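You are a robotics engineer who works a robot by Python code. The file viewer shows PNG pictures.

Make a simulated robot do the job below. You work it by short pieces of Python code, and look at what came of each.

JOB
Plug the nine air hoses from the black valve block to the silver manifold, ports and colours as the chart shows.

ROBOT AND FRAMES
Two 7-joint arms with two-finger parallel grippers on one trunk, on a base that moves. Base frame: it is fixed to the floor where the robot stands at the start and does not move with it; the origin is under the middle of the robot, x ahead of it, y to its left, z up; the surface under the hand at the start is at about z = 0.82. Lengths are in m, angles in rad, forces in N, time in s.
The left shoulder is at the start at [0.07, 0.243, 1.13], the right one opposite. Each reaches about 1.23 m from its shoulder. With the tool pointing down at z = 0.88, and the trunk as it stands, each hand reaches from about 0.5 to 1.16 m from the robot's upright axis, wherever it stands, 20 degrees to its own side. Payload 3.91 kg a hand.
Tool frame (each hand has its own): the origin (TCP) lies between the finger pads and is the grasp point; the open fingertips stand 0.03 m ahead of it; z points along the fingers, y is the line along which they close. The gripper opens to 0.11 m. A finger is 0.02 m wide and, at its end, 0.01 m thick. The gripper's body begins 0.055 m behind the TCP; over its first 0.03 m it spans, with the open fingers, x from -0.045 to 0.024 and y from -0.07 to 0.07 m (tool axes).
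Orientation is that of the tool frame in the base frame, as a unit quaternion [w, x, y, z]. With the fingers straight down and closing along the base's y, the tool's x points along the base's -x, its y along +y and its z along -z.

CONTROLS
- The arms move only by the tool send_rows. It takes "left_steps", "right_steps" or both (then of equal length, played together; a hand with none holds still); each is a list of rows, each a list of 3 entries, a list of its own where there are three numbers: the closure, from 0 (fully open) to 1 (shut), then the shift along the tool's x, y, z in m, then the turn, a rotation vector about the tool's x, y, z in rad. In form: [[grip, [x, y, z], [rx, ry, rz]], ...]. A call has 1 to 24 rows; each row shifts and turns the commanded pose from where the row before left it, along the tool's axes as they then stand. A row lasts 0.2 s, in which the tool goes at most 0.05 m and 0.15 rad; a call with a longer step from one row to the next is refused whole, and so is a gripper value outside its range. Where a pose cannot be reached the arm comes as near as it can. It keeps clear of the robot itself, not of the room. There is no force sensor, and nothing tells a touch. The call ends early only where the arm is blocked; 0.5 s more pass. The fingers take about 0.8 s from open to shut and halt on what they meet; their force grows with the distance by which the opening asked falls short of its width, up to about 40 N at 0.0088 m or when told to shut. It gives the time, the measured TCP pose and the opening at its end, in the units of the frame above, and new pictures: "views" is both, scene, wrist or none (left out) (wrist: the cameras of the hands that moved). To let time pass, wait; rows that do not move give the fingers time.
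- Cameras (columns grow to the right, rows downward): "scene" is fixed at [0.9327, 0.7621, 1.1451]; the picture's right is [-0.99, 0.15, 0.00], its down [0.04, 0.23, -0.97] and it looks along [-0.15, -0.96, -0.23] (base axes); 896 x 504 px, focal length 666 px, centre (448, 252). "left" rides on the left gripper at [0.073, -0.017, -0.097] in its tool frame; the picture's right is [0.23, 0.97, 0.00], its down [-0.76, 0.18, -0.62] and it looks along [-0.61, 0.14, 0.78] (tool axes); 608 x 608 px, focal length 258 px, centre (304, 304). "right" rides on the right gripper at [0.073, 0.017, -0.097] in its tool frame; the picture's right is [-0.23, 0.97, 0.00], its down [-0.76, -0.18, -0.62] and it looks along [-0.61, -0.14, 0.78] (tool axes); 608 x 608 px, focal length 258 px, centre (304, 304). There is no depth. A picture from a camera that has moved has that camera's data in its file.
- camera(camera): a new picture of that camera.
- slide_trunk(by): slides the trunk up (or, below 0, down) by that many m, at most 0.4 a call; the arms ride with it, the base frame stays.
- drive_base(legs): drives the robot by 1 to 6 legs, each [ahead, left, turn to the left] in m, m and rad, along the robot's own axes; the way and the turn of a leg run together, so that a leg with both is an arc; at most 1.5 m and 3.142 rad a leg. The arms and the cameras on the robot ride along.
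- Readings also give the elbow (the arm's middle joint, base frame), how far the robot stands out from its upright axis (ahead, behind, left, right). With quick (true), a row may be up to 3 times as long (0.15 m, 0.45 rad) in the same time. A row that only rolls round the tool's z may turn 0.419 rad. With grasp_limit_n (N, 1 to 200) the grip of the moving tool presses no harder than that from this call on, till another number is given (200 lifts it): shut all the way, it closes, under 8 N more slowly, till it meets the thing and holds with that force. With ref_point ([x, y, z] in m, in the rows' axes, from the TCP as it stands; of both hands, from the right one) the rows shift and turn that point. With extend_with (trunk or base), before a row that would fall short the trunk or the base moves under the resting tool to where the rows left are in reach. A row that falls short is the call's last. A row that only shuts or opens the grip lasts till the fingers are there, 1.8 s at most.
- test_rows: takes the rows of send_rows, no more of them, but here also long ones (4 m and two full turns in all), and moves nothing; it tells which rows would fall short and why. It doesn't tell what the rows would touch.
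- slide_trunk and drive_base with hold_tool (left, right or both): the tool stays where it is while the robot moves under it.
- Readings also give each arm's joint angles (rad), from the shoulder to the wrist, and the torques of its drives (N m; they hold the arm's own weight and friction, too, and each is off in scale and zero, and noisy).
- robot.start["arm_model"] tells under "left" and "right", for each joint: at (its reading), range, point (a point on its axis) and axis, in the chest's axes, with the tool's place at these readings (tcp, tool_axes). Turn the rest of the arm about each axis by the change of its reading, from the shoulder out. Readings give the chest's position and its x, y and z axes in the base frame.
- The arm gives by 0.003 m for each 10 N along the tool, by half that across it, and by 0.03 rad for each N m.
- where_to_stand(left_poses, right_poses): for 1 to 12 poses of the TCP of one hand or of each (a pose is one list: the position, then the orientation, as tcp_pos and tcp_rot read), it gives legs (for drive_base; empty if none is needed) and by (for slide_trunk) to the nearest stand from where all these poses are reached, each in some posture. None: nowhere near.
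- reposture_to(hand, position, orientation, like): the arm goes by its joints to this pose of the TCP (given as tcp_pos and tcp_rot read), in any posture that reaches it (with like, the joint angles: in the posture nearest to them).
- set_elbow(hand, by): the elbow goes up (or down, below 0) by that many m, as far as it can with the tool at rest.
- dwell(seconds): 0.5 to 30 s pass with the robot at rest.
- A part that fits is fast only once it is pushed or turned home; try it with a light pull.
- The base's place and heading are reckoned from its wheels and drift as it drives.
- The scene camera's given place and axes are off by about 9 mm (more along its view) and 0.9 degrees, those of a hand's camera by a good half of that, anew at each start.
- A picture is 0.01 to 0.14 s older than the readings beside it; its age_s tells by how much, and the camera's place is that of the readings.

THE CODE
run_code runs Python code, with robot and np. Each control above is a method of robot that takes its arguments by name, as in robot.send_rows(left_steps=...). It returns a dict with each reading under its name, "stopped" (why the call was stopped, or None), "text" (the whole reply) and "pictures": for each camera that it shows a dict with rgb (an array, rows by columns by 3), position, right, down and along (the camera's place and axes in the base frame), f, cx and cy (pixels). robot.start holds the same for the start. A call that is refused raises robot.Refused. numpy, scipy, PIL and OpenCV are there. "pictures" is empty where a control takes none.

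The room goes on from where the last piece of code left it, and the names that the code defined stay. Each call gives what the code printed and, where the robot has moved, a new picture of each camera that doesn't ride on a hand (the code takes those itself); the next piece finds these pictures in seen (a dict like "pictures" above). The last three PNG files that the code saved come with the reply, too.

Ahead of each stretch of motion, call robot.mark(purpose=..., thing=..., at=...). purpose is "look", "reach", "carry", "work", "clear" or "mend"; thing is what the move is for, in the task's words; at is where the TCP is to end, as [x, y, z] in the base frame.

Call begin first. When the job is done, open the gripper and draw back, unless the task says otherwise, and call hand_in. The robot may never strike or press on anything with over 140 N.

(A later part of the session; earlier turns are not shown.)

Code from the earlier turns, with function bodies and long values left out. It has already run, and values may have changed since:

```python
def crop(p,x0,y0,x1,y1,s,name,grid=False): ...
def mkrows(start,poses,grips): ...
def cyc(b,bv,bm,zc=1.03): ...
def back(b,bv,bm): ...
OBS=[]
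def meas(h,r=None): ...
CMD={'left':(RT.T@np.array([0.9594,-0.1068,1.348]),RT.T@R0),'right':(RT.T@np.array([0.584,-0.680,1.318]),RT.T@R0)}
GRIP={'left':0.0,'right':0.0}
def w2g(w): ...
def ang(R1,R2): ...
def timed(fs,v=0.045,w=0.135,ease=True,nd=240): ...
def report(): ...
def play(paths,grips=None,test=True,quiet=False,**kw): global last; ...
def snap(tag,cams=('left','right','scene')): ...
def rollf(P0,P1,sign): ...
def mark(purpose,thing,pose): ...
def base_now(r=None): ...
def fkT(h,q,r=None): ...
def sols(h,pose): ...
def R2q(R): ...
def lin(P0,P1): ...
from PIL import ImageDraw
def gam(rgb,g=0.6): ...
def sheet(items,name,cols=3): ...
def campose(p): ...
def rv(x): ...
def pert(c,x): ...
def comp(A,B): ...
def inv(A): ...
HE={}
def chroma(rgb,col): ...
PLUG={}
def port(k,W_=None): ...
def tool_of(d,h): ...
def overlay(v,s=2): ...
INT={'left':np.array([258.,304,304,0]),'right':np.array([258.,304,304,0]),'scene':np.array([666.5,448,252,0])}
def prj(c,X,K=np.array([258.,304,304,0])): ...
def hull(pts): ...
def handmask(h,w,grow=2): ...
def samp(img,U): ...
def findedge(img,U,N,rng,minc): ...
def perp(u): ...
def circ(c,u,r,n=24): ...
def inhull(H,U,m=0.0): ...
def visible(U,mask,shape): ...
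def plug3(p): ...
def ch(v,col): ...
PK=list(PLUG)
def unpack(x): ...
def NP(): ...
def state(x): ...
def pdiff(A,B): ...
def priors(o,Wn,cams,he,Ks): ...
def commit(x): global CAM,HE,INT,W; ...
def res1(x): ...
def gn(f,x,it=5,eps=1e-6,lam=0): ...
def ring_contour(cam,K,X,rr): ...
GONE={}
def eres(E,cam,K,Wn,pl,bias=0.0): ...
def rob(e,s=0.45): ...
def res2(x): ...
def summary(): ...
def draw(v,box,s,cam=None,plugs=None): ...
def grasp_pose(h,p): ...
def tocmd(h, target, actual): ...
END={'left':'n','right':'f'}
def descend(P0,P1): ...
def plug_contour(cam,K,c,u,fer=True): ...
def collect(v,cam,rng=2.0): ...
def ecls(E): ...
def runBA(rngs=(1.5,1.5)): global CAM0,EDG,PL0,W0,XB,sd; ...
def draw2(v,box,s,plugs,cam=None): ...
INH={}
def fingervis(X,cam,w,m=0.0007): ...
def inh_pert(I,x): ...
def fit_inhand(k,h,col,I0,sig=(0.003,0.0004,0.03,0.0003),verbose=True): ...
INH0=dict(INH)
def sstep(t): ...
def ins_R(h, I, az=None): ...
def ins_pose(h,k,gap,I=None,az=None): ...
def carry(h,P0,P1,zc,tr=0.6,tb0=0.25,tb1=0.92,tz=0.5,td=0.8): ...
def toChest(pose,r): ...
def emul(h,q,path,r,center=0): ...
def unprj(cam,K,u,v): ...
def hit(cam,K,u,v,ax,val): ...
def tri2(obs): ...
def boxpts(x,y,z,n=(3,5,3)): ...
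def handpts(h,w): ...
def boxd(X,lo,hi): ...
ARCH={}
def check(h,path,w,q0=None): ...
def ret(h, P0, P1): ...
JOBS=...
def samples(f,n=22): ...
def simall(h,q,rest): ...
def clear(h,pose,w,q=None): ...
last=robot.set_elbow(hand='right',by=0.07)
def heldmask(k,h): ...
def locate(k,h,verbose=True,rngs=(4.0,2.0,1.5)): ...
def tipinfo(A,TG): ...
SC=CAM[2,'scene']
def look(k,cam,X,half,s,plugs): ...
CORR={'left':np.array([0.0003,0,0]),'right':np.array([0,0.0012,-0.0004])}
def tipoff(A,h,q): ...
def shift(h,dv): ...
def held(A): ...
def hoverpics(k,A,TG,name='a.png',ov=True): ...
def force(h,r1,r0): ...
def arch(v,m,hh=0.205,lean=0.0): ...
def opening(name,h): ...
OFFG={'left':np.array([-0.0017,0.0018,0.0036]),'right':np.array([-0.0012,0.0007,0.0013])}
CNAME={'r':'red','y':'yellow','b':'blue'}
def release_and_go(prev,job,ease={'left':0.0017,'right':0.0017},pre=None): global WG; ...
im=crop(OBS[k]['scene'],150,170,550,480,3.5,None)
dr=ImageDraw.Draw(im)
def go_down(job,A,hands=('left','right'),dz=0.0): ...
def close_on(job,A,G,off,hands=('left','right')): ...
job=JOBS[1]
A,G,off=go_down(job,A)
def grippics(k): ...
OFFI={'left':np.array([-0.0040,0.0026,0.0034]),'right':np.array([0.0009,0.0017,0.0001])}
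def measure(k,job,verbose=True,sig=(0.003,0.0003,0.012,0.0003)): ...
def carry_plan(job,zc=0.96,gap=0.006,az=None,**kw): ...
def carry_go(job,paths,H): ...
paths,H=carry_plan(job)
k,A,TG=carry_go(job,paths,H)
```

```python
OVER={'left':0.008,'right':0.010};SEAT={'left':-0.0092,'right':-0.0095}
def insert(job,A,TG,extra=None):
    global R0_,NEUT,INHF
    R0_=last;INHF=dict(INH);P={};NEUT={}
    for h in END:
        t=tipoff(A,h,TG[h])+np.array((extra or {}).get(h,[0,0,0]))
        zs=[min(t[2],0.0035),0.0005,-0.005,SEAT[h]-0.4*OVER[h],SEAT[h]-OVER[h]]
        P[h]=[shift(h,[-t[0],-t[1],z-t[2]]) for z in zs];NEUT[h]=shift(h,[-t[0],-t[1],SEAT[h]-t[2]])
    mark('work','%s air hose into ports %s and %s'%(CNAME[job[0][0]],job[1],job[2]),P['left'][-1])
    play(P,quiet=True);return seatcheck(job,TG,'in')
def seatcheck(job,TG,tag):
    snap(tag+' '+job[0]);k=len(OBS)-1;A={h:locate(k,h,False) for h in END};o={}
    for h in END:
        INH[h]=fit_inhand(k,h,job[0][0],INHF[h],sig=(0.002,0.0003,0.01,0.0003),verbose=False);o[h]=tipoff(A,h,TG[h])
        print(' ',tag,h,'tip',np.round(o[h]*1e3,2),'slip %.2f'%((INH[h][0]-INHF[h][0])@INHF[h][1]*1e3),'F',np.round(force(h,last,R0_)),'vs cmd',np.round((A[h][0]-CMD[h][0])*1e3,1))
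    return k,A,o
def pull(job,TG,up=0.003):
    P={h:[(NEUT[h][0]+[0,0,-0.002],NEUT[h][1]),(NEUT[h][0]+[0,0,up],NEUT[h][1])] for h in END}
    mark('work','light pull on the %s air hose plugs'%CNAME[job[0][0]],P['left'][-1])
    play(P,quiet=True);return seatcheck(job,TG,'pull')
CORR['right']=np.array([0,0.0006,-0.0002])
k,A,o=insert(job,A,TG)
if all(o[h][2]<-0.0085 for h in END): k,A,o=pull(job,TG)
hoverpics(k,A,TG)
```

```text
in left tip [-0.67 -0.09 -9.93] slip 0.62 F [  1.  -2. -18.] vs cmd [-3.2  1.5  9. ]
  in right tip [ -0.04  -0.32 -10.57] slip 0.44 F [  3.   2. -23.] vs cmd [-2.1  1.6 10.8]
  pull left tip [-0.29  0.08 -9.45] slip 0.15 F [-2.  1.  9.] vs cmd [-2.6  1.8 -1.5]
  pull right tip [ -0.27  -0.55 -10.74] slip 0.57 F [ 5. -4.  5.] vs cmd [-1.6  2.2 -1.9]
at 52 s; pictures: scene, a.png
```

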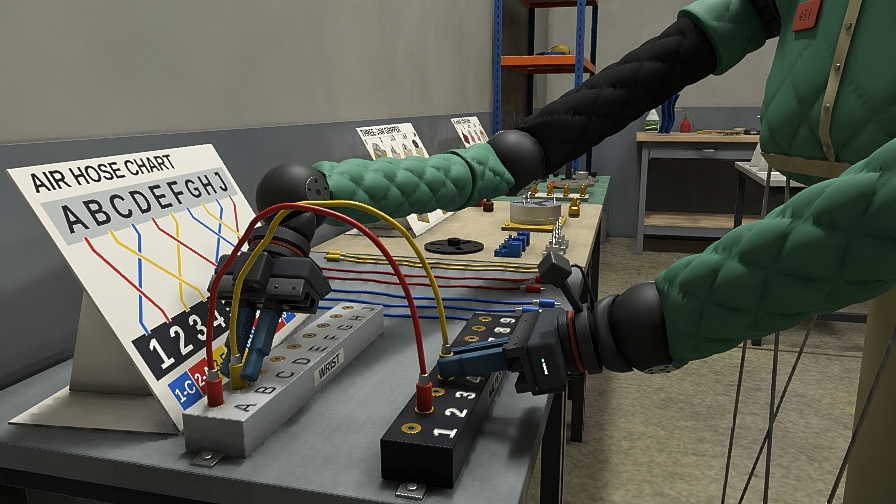

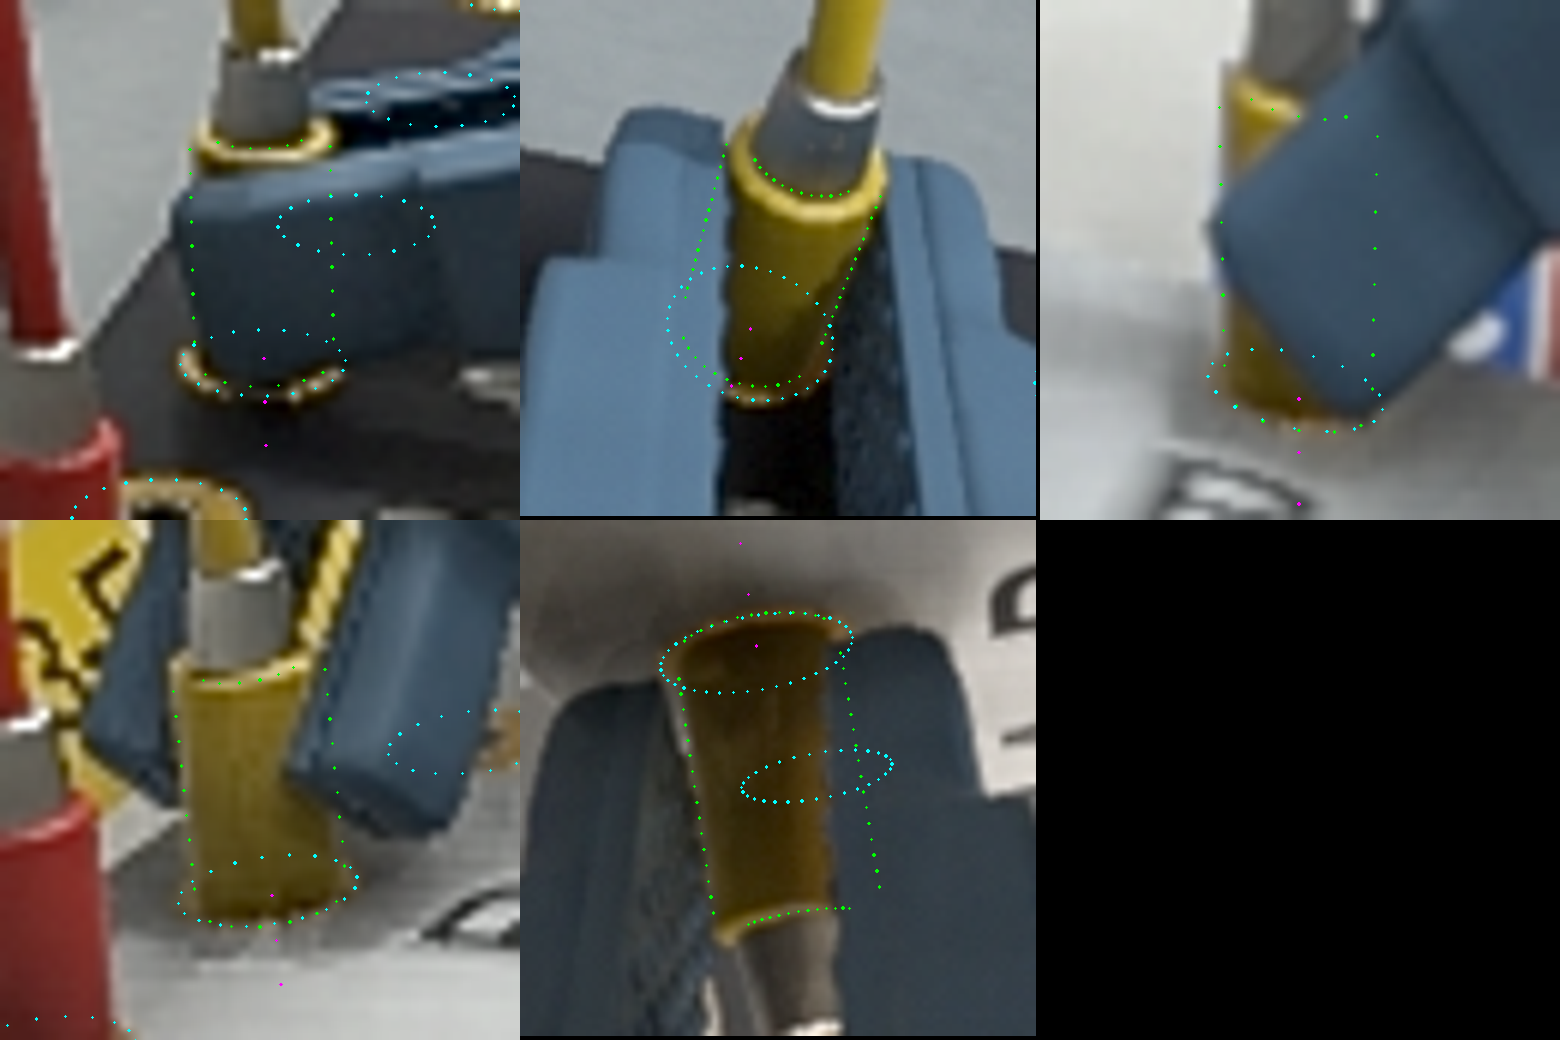

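```python
def arch(v,m,hh=0.207,lean=0.0):
    p0=port(v)+[0,0,0.036];p3=port(m)+[0,0,0.036];t=np.linspace(0,1,30)[:,None]
    up=np.array([0,0,hh-max(0,np.linalg.norm(p3-p0)-0.2)*0.35])
    return np.vstack([(1-t)**3*p0+3*t*(1-t)**2*(p0+up)+3*t*t*(1-t)*(p3+up)+t**3*p3,port(v)+[0,0,0.018],port(m)+[0,0,0.018]])
ARCH['2']=arch('2','A')
EASE={'left':0.003,'right':0.003}
k=release_and_go(JOBS[1],JOBS[2],EASE);job=JOBS[2]
A={h:locate(k,h) for h in END}
A,G,off=go_down(job,A)
k,A=close_on(job,A,G,off);grippics(k)
```

```text
left {'table': 34, 'blocks': 64, 'chart': 273, 'wall': 450, 'others': 278, 'arch': 91, 'jm': (4, 0.18), 'q2max': 1.08, 'dq': 0.19} [ 1.52  0.2  -2.01  1.88  1.64 -1.25 -1.91]
right {'table': 76, 'blocks': 41, 'chart': 46, 'wall': 117, 'others': 101, 'arch': 31, 'jm': (2, 0.54), 'q2max': 0.92, 'dq': 0.12} [ 1.1   0.74 -1.47  1.58  0.35 -1.2  -1.61]
opened 0.0264 0.0258
t 57.9 rows 20
  left gp [0.6614 0.0429 0.874 ] err mm [-0.4  1.7  2.8] mrad [ 5.  1. -1.] w 0.0264 q [ 1.45  0.25 -1.93  1.92  1.57 -1.32 -1.89] elb [0.55 0.49 1.26]
  right gp [1.1214 0.0397 0.8771] err mm [ 0.  -0.4  0.4] mrad [ 4. -1.  1.] w 0.0258 q [ 1.11  0.74 -1.48  1.6   0.35 -1.22 -1.59] elb [ 0.79 -0.42  1.14]
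  left n 193 res 0.19 vs read [ 0.4  0.1  1.1 -1.1  0.1 -0.2] bias -0.11 sd [0.13 0.06 0.06] vs cmd [-0.9  1.5  4.1  3.   1.7  0.6]
  right n 145 res 0.19 vs read [ 0.3  0.3  0.8 -0.7 -0.1 -0.9] bias -0.02 sd [0.12 0.11 0.09] vs cmd [ 0.1  0.8  1.7  3.4  0.3 -0.4]
  left n 154 res 0.18 vs read [ 0.9 -0.6  0.  -0.7  0.7  1. ] bias 0.19 sd [0.08 0.04 0.06] vs cmd [-1.5  1.   4.4  6.   4.6  1.2]
  right n 180 res 0.25 vs read [ 0.6  0.4  1.  -1.  -1.6 -0.3] bias 0.10 sd [0.06 0.05 0.07] vs cmd [ 0.2  0.2  1.6  1.4 -4.  -1.8]
left off [-0.6 -0.5  0.3  3.   2.9  0.6]
right off [ 0.1 -0.6 -0.6 -2.1 -4.3 -1.4]
widths [0.0135, 0.0134]
  left n 133 res 0.14 vs read [ 1.4 -0.7  1.1 -0.9  0.1  0.3] bias -0.10 sd [0.08 0.05 0.06] vs cmd [-1.8  1.8  4.   1.5  4.8  1.2]
  right n 134 res 0.22 vs read [-0.5 -0.1  1.  -0.8 -1.3 -0.4] bias 0.19 sd [0.07 0.09 0.07] vs cmd [-0.   0.9  1.7  3.5  2.  -0.6]
left [-0.0011  0.0002  0.0265] [-0.9651 -0.0006  0.2619]
 inhand left ds,dn mm 0.35 -0.00 pitch -2 mrad dy -0.10 bias -0.07 n [1 6 0 7] res [-0.44, -0.03, -0.13] 0.54
right [-0.0022  0.0001  0.0286] [ 0.6704 -0.0003  0.742 ]
 inhand right ds,dn mm -0.58 0.10 pitch 3 mrad dy 0.14 bias -0.23 n [ 2 13  0 10] res [0.43, -0.09, -0.14] 0.28
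at 60 s; pictures: scene, a.png
```

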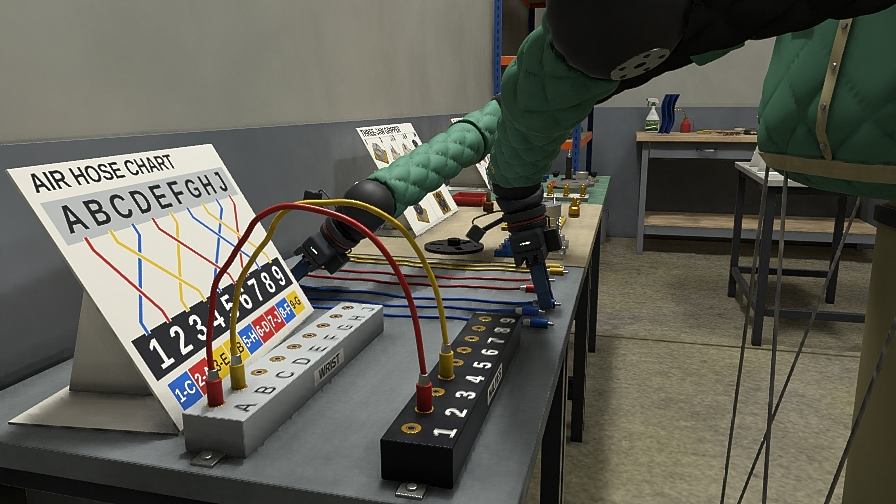

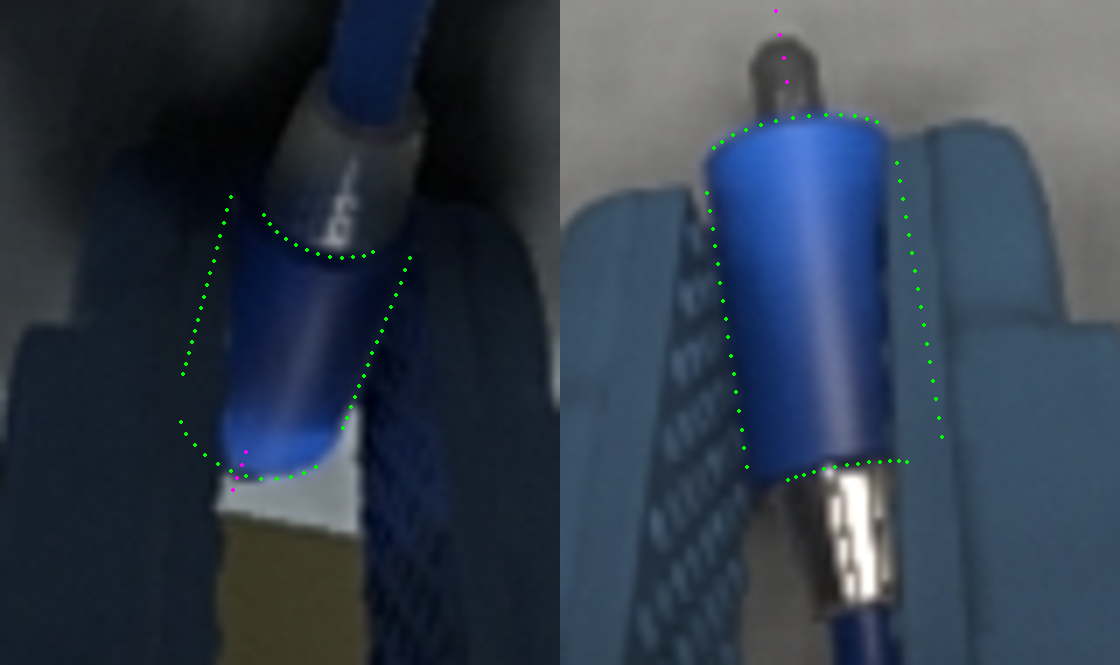

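```python
_carry=carry
def carry(h,P0,P1,zc,bulge=0.0,**kw):
    f=_carry(h,P0,P1,zc,**kw)
    if h=='right' or not bulge: return f
    tb1=kw.get('tb1',0.92)
    def g(t):
        p,R=f(t);return (p+np.array([-bulge*sstep(t/0.5)*(1-sstep((t-tb1+0.04)/(1-tb1+0.02))),0,0]),R)
    return g
def hosegap(paths):
    Z=np.vstack(list(ARCH.values()));out=[]
    for PL_,PR_ in zip(paths['left'],paths['right']):
        (c0,u0),(c3,u3)=[(P_[0]+OFFI[h]+P_[1]@INH[h][0],P_[1]@INH[h][1]) for h,P_ in(('left',PL_),('right',PR_))]
        p0=c0-u0*0.023;p3=c3-u3*0.023;t=np.linspace(0,1,120)[:,None];hh=0.207-max(0,np.linalg.norm(p3-p0)-0.2)*0.35
        X=np.vstack([(1-t)**3*p0+3*t*(1-t)**2*(p0-u0*hh)+3*t*t*(1-t)*(p3-u3*hh)+t**3*p3,c0,c0+u0*0.02])
        out.append(round(np.linalg.norm(X[:,None]-Z[None],axis=2).min()*1e3))
    return out
OFFI={'left':np.array([-0.0032,0.0020,0.0028]),'right':np.array([-0.0008,0.0018,0.0008])}
paths,H=carry_plan(job,zc=0.975,tr=0.55,tb0=0.28,tb1=0.8,td=0.74,bulge=0.04)
print(hosegap(paths))
for P_ in paths['left'][-12:]: print(np.round(P_[0]+P_[1]@INH['left'][0],3))
```

```text
left {'table': 45, 'blocks': 43, 'chart': 243, 'wall': 454, 'others': 275, 'arch': 68, 'jm': (4, 0.1), 'q2max': 1.21, 'dq': 0.16} [ 1.49  1.07 -2.28  1.89 -0.94 -0.66 -0.71]
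right {'table': 46, 'blocks': 46, 'chart': 56, 'wall': 105, 'others': 129, 'arch': 46, 'jm': (2, 0.61), 'q2max': 0.87, 'dq': 0.19} [ 1.02  0.21 -1.19  1.21  1.21 -0.89 -0.35]
[397, 396, 396, 396, 396, 397, 398, 400, 401, 393, 375, 348, 313, 272, 227, 183, 137, 96, 60, 47, 52, 51, 37, 23, 12]
[0.664 0.176 0.973]
[0.67  0.221 0.975]
[0.679 0.264 0.975]
[0.684 0.31  0.975]
[0.684 0.356 0.975]
[0.684 0.402 0.975]
[0.684 0.448 0.975]
[0.684 0.494 0.975]
[0.684 0.54  0.975]
[0.697 0.557 0.944]
[0.718 0.557 0.903]
[0.724 0.557 0.886]
at 60 s; pictures: scene
```

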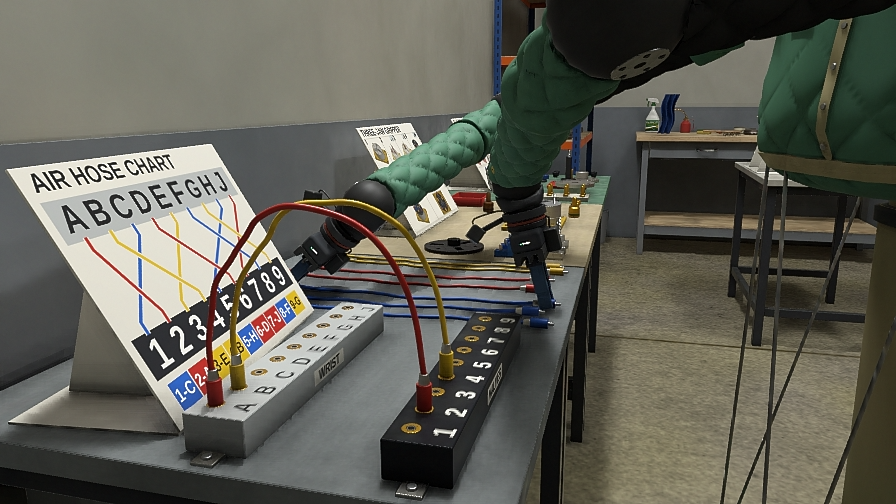

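```python
k,A,TG=carry_go(job,paths,H)
```

```text
t 66.8 rows 25
  left gp [0.7207 0.5576 0.8907] err mm [-1.2  0.1  3.4] mrad [-3. -0.  2.] w 0.0135 q [ 1.34  1.13 -2.06  1.91 -0.91 -0.58 -0.83] elb [0.14 0.72 1.25]
  right gp [0.9216 0.4714 0.8877] err mm [ 0.3 -0.7 -1.9] mrad [2. 2. 4.] w 0.0133 q [ 1.02  0.22 -1.19  1.24  1.2  -0.89 -0.34] elb [ 0.76 -0.15  1.06]
  left n 189 res 0.29 vs read [-1.3  0.9 -0.6  1.2  1.4  0.9] bias -0.07 sd [0.13 0.15 0.17] vs cmd [-2.2  1.   2.7 -2.   1.7  1.9]
  right n 127 res 0.22 vs read [ 0.2  0.2  0.9 -1.  -0.5 -0.2] bias -0.04 sd [0.05 0.07 0.08] vs cmd [-0.2 -0.1 -0.7  0.1  1.3  3.8]
 inhand left ds,dn mm -1.00 -0.10 pitch -15 mrad dy 0.15 bias -0.22 n [ 3  6  0 12] res [0.29, -0.96, -0.03] 0.53
 inhand right ds,dn mm -0.71 0.18 pitch 11 mrad dy 0.19 bias -0.43 n [ 3 13  0  9] res [0.33, -0.28, -0.38] 0.36
  TIP left [ 0.77 -1.12  6.87] axis [-17.  -2.]
  TIP right [ 0.32 -1.77  4.98] axis [ -1. -11.]
at 67 s; pictures: scene, a.png
```

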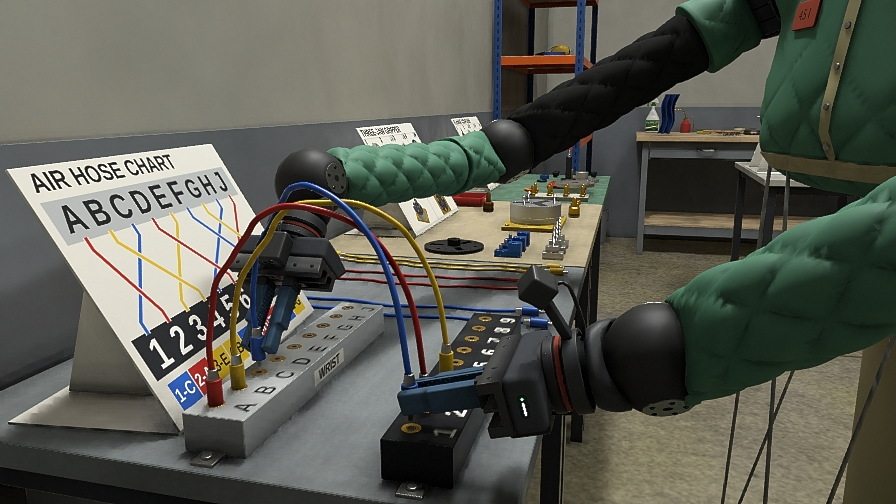

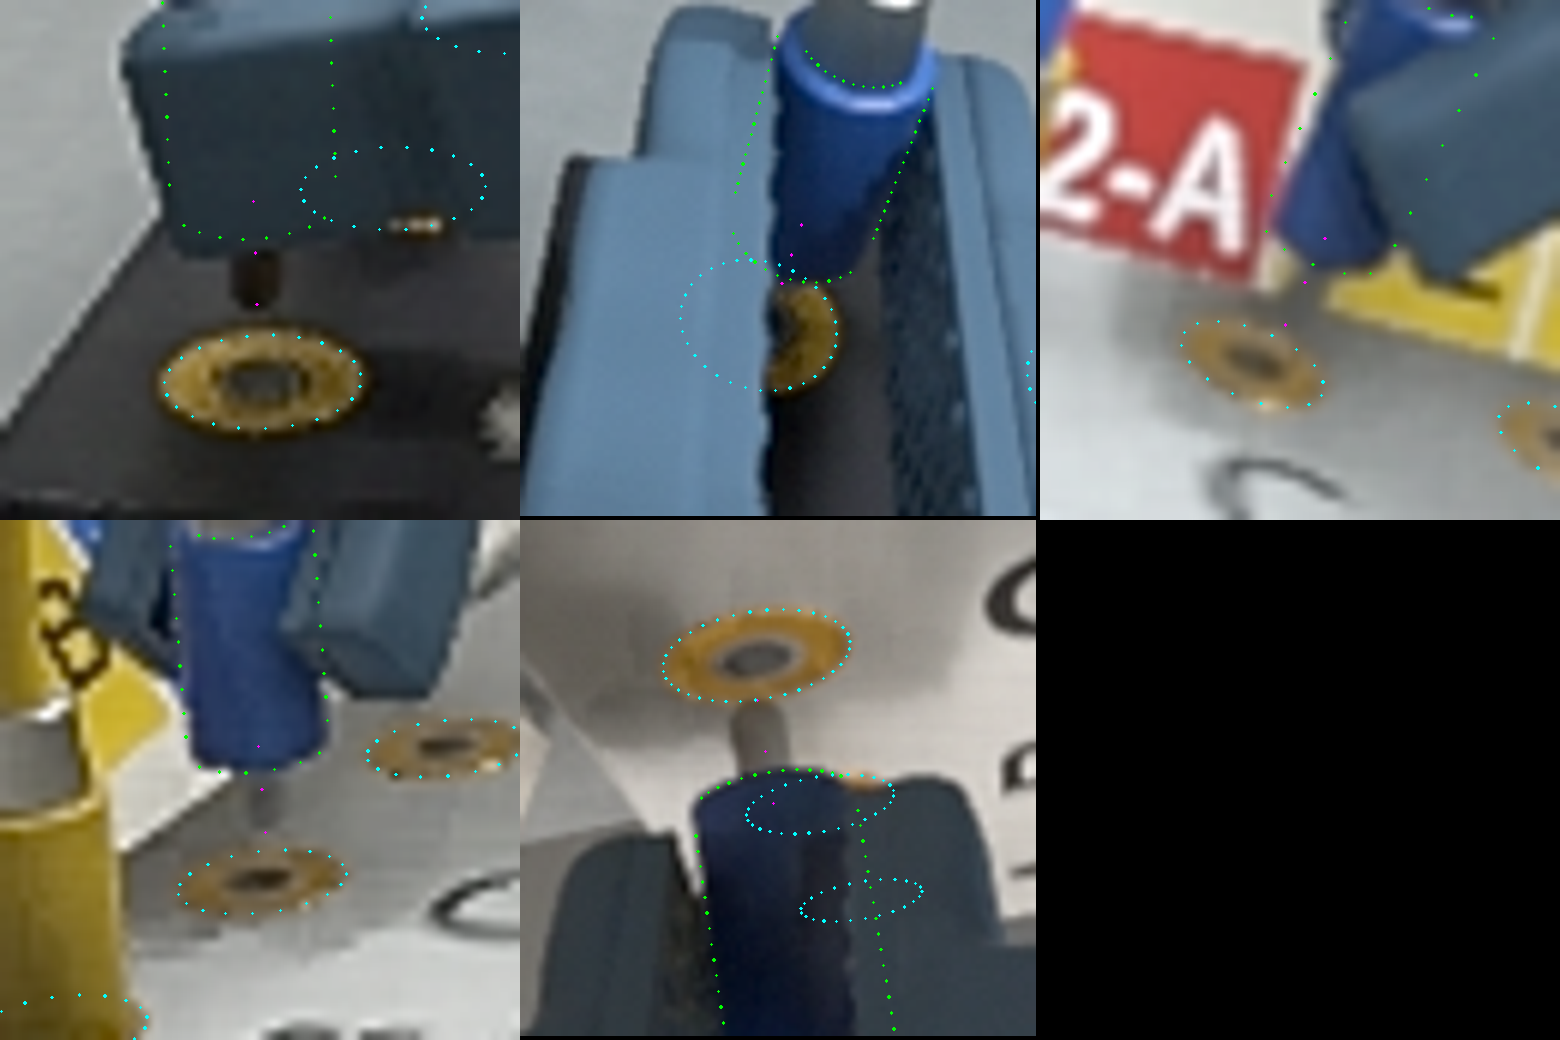

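```python
CORR['right']=np.array([0,0.0004,-0.0001])
k,A,o=insert(job,A,TG)
if all(o[h][2]<-0.0085 for h in END): k,A,o=pull(job,TG)
hoverpics(k,A,TG)
```

```text
in left tip [-0.44 -0.05 -9.28] slip 0.10 F [  0.  -2. -18.] vs cmd [-2.8  0.9 10.3]
  in right tip [-0.31  0.17 -9.65] slip -0.14 F [ -2.   6. -20.] vs cmd [-0.6 -0.4  8.6]
  pull left tip [-0.52  0.01 -9.18] slip 0.10 F [-1.  2.  7.] vs cmd [-2.2  1.2 -0. ]
  pull right tip [-0.28 -0.19 -9.58] slip -0.01 F [2. 2. 8.] vs cmd [ 0.   0.3 -3.7]
at 69 s; pictures: scene, a.png
```

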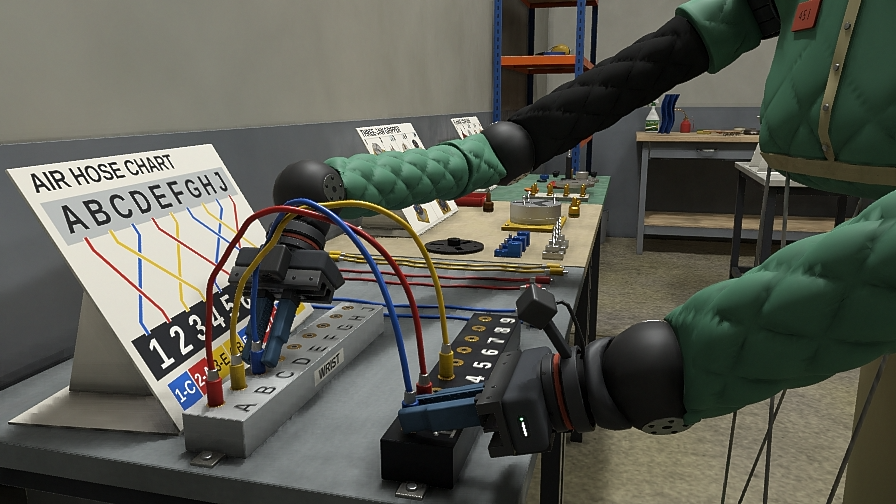

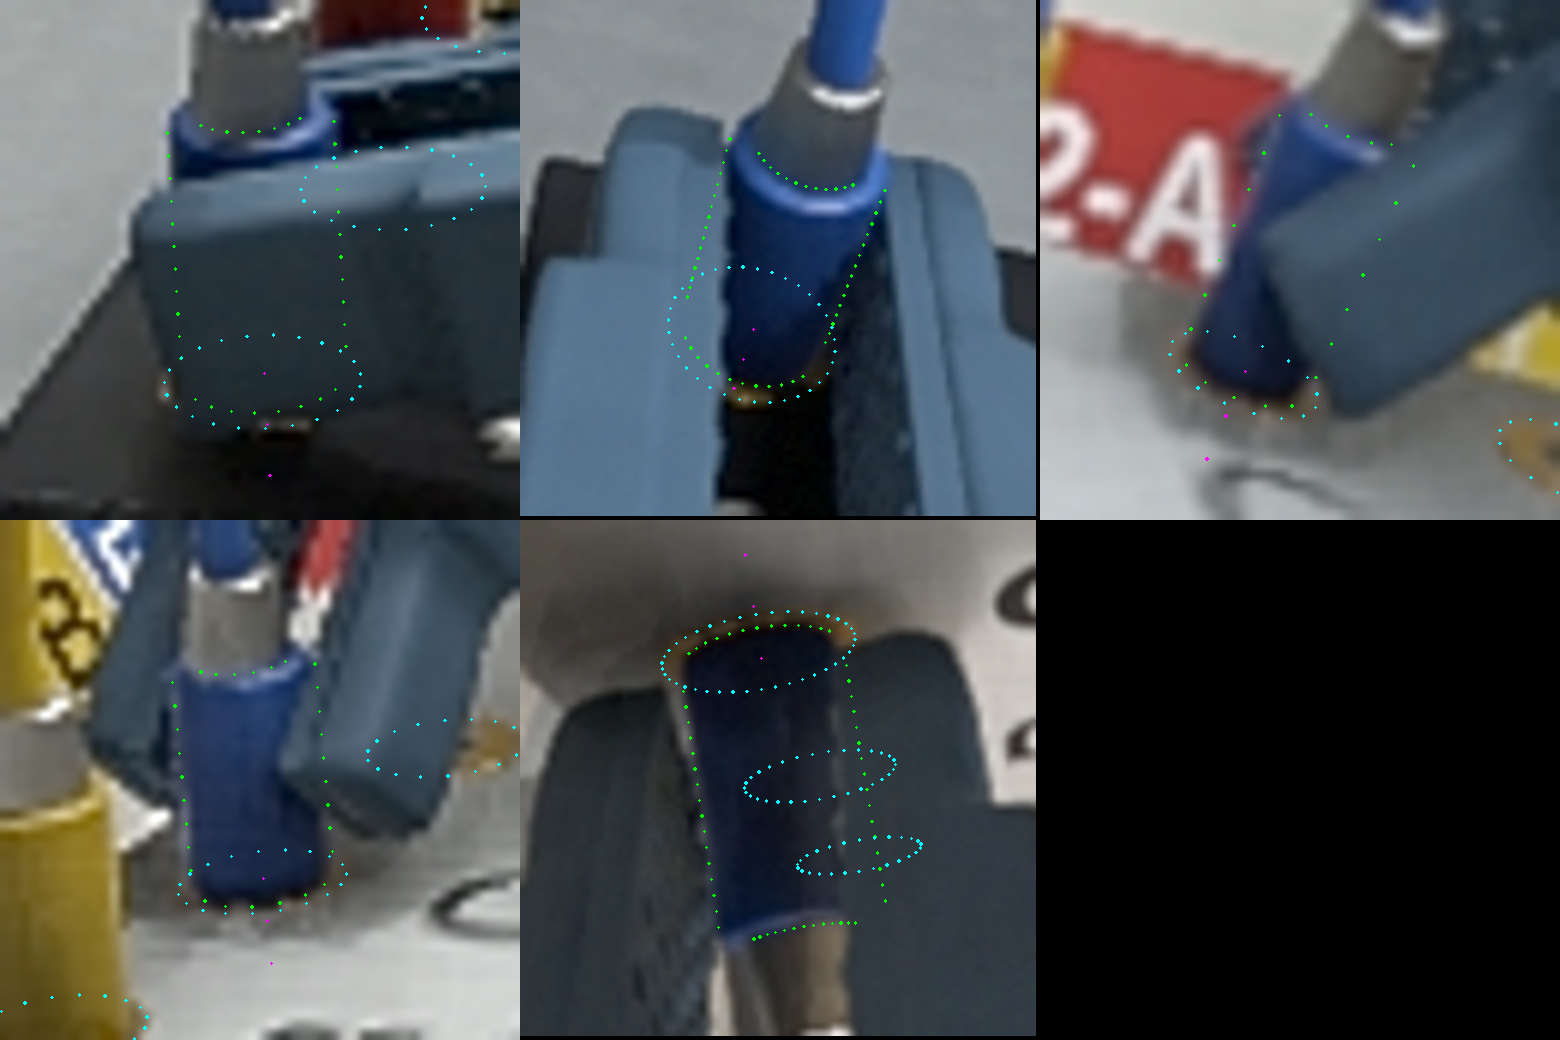

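```python
k=release_and_go(JOBS[2],JOBS[3],EASE);job=JOBS[3]
A={h:locate(k,h) for h in END}
A,G,off=go_down(job,A)
k,A=close_on(job,A,G,off);grippics(k)
```

```text
left {'table': 32, 'blocks': 63, 'chart': 263, 'wall': 416, 'others': 198, 'arch': 90, 'jm': (4, 0.19), 'q2max': 1.21, 'dq': 0.25} [ 1.45  0.06 -1.93  1.74  1.64 -1.31 -1.89]
right {'table': 76, 'blocks': 43, 'chart': 52, 'wall': 84, 'others': 118, 'arch': 40, 'jm': (4, 0.62), 'q2max': 1.06, 'dq': 0.14} [ 1.1   0.85 -1.47  1.57  0.38 -1.09 -1.65]
opened 0.0265 0.0255
t 76.0 rows 21
  left gp [ 0.6935 -0.0392  0.8726] err mm [-1.6  1.7  1.4] mrad [ 4.  3. -0.] w 0.0265 q [ 1.39  0.11 -1.86  1.78  1.58 -1.38 -1.87] elb [0.58 0.42 1.22]
  right gp [ 1.1552 -0.0379  0.8774] err mm [0.6 0.7 0.8] mrad [3. 3. 2.] w 0.0255 q [ 1.11  0.85 -1.48  1.6   0.38 -1.12 -1.64] elb [ 0.77 -0.47  1.16]
  left n 164 res 0.24 vs read [ 0.5 -0.8  1.2 -1.   0.5  1.5] bias -0.04 sd [0.13 0.08 0.07] vs cmd [-0.9  1.1  2.7  1.9  3.8  2.1]
  right n 194 res 0.31 vs read [ 0.4 -0.9  0.2 -0.4  0.5 -1.8] bias -0.18 sd [0.11 0.07 0.06] vs cmd [ 0.2 -0.4  1.6  2.7  4.6 -1.1]
  left n 139 res 0.22 vs read [ 1.8  0.5  0.5 -1.1  0.4 -0.1] bias -0.13 sd [0.1  0.06 0.06] vs cmd [-1.3  1.7  3.   4.2  7.4  4. ]
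  right n 134 res 0.25 vs read [ 0.4  0.8  0.5 -7.4 -0.1 -1.6] bias 0.08 sd [0.06 0.04 0.05] vs cmd [-0.5  0.1  1.  -6.9 -2.4 -4. ]
left off [-0.3  0.5  0.4  2.3  3.6  2. ]
right off [-0.7  0.4 -1.1 -9.6 -6.9 -2.9]
widths [0.0133, 0.0128]
  left n 106 res 0.17 vs read [ 1.4  0.6  1.3 -1.9  0.1  0.5] bias -0.14 sd [0.11 0.11 0.06] vs cmd [-1.3  2.   3.3  0.4  4.6  4.6]
  right n 96 res 0.24 vs read [ 0.6  0.7  0.6 -7.2  0.6 -1.5] bias -0.06 sd [0.07 0.1  0.08] vs cmd [-0.3  0.2  1.2 -5.5  1.3 -3.4]
left [-0.0015  0.0009  0.0274] [-0.9657 -0.0026  0.2596]
 inhand left ds,dn mm 0.84 -0.06 pitch -6 mrad dy -0.01 bias -0.16 n [ 1  6  0 10] res [-0.42, -0.09, -0.08] 0.32
right [-0.003  -0.0001  0.0289] [ 0.6667 -0.0023  0.7453]
 inhand right ds,dn mm -0.16 0.07 pitch 2 mrad dy 0.08 bias -0.16 n [ 2 13  0 10] res [0.21, -0.09, -0.11] 0.21
at 78 s; pictures: scene, a.png
```

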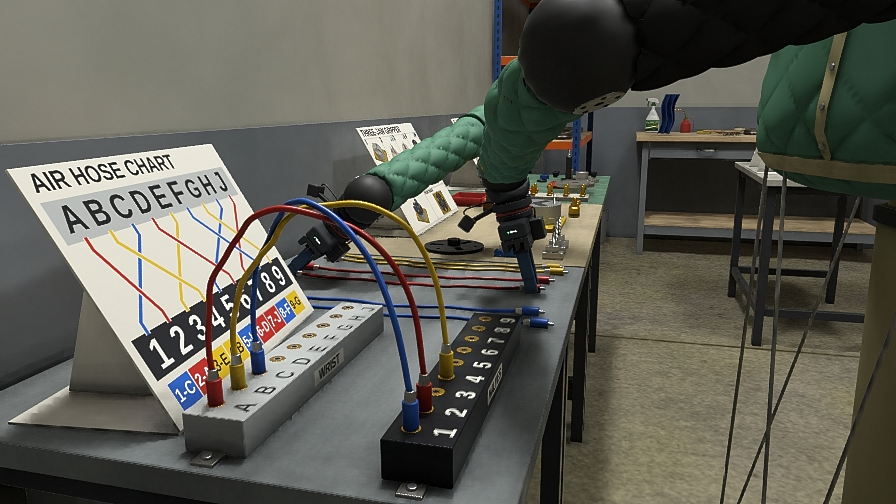

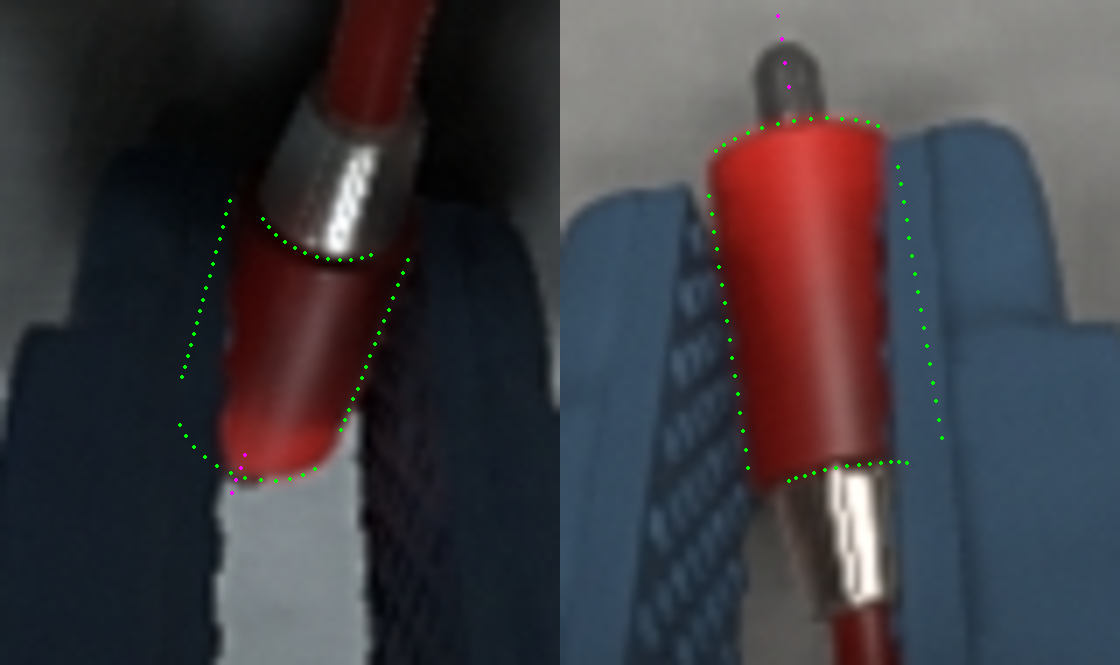

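```python
OFFI={'left':np.array([-0.0025,0.0013,0.0024]),'right':np.array([-0.0008,0.0010,0.0004])}
paths,H=carry_plan(job,zc=0.95)
print(hosegap(paths)[-8:])
k,A,TG=carry_go(job,paths,H)
```

```text
left {'table': 45, 'blocks': 46, 'chart': 265, 'wall': 421, 'others': 193, 'arch': 74, 'jm': (3, 0.09), 'q2max': 0.77, 'dq': 0.14} [ 1.57  0.75 -2.48  2.1  -0.65 -1.1  -0.86]
right {'table': 45, 'blocks': 46, 'chart': 61, 'wall': 75, 'others': 126, 'arch': 68, 'jm': (2, 0.7), 'q2max': 0.98, 'dq': 0.2} [ 1.06  0.3  -1.29  1.3   1.27 -0.84 -0.3 ]
[300, 260, 215, 169, 124, 80, 42, 40]
t 84.1 rows 24
  left gp [0.7187 0.3606 0.8887] err mm [-0.9  2.4  0.5] mrad [-1.  2.  3.] w 0.0133 q [ 1.34  0.91 -2.15  2.12 -0.65 -0.97 -1.09] elb [0.26 0.69 1.23]
  right gp [0.92   0.4341 0.8886] err mm [-1.2  2.  -1. ] mrad [-0.  1. -1.] w 0.0129 q [ 1.07  0.31 -1.3   1.34  1.25 -0.83 -0.27] elb [ 0.78 -0.2   1.08]
  left n 247 res 0.30 vs read [-1.3  0.6  0.2 -0.1  2.6 -0. ] bias -0.11 sd [0.06 0.06 0.07] vs cmd [-2.7  3.2  1.2 -1.1  4.8  2.6]
  right n 113 res 0.22 vs read [ 0.1 -0.  -0.1  0.6  0.7 -0.5] bias -0.10 sd [0.09 0.07 0.08] vs cmd [-1.3  1.5 -0.   0.2  1.4 -2.1]
 inhand left ds,dn mm -0.49 -0.13 pitch -13 mrad dy 0.19 bias -0.27 n [ 2  3  0 12] res [-0.22, -0.63, -0.09] 0.26
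 inhand right ds,dn mm -0.60 0.08 pitch 5 mrad dy 0.33 bias -0.26 n [11  9  0  9] res [0.13, -0.09, -0.16] 0.27
  TIP left [-0.44  1.69  5.17] axis [-18.  -1.]
  TIP right [-0.83  0.67  6.08] axis [-1. -5.]
at 84 s; pictures: scene, a.png
```

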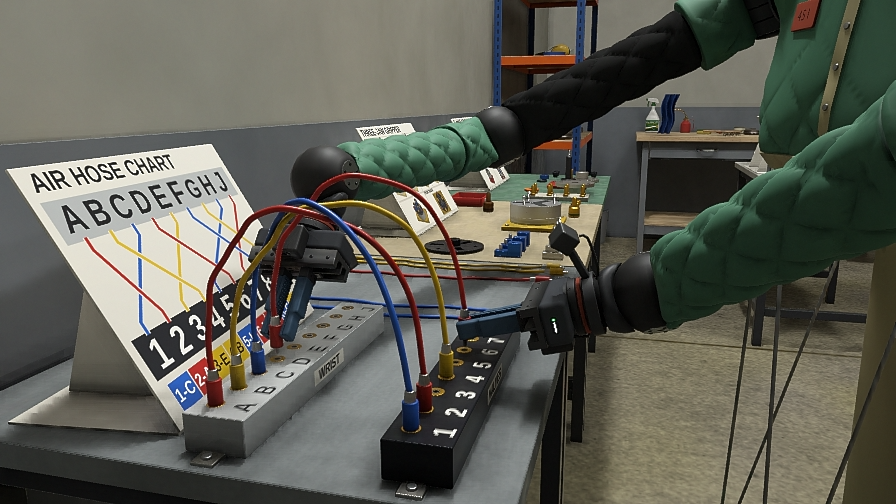

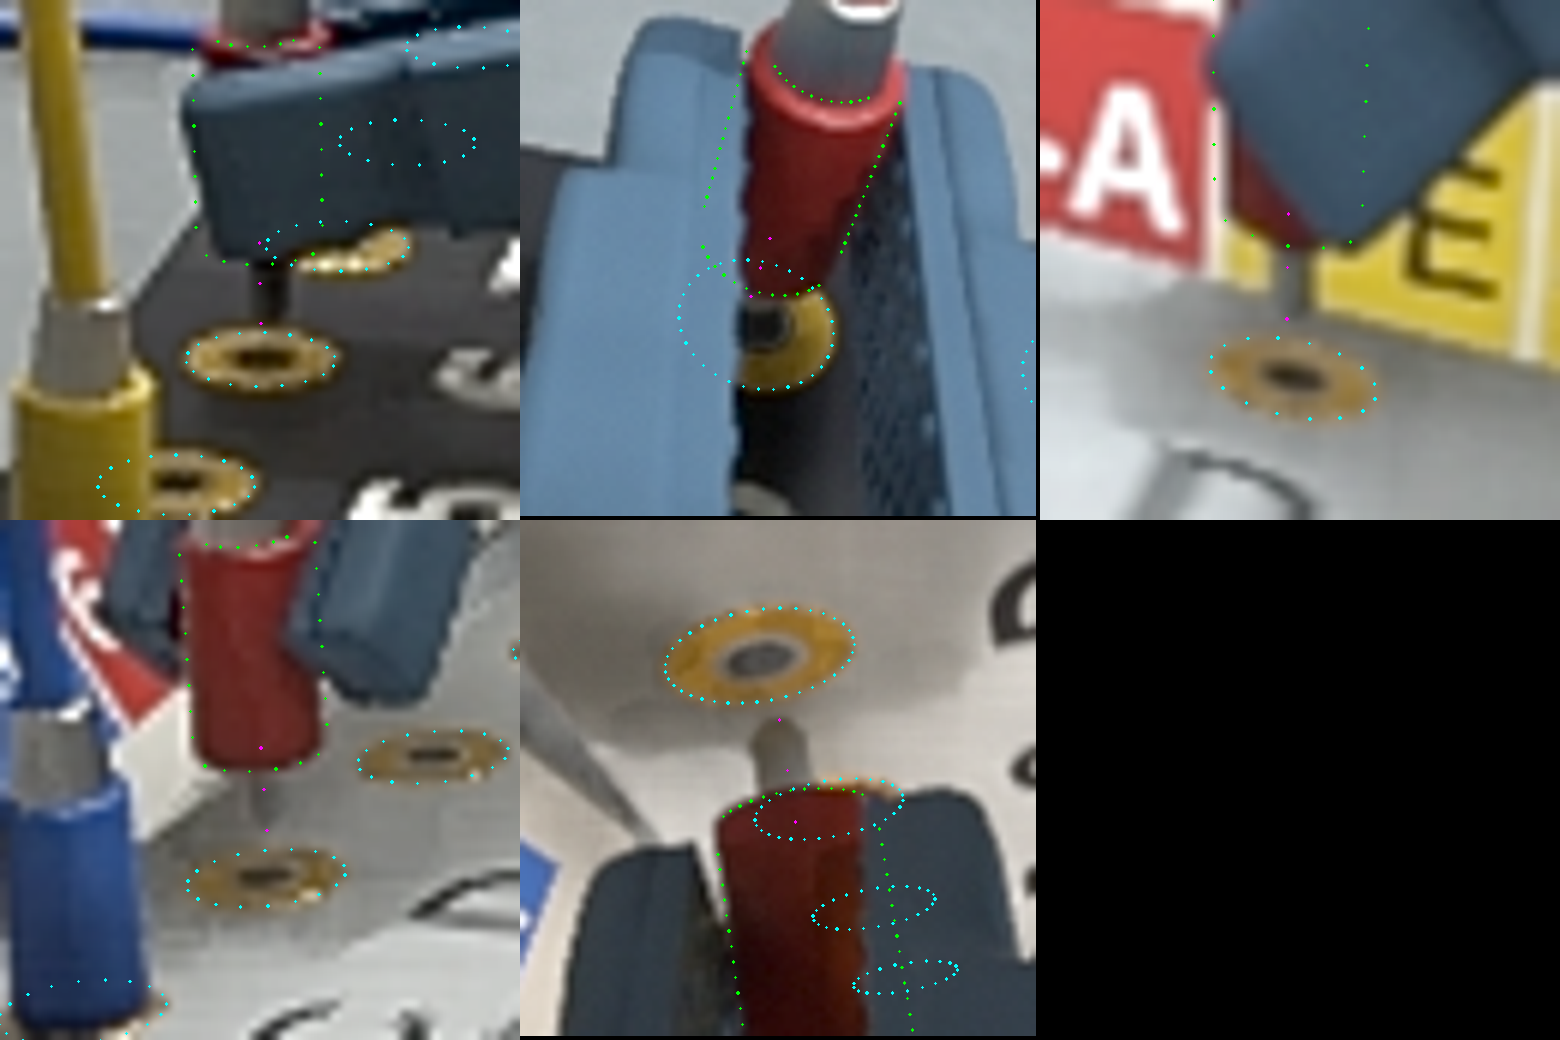

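```python
k,A,o=insert(job,A,TG,{'left':[-0.0006,0,0],'right':[0,-0.0002,0]})
if all(o[h][2]<-0.0085 for h in END): k,A,o=pull(job,TG)
hoverpics(k,A,TG)
```

```text
in left tip [ 1.32 -0.07 -9.93] slip -0.34 F [  1.  -4. -16.] vs cmd [-2.6  2.8  7.7]
  in right tip [ -0.24  -0.16 -10.13] slip 0.22 F [ -0.   5. -19.] vs cmd [-1.7  1.   9.3]
  pull left tip [ 1.19 -0.03 -9.81] slip -0.33 F [-2. -2.  8.] vs cmd [-2.3  3.  -2.8]
  pull right tip [-0.04 -0.02 -9.64] slip -0.22 F [ 0. -0.  2.] vs cmd [-1.5  1.3 -3.4]
at 86 s; pictures: scene, a.png
```

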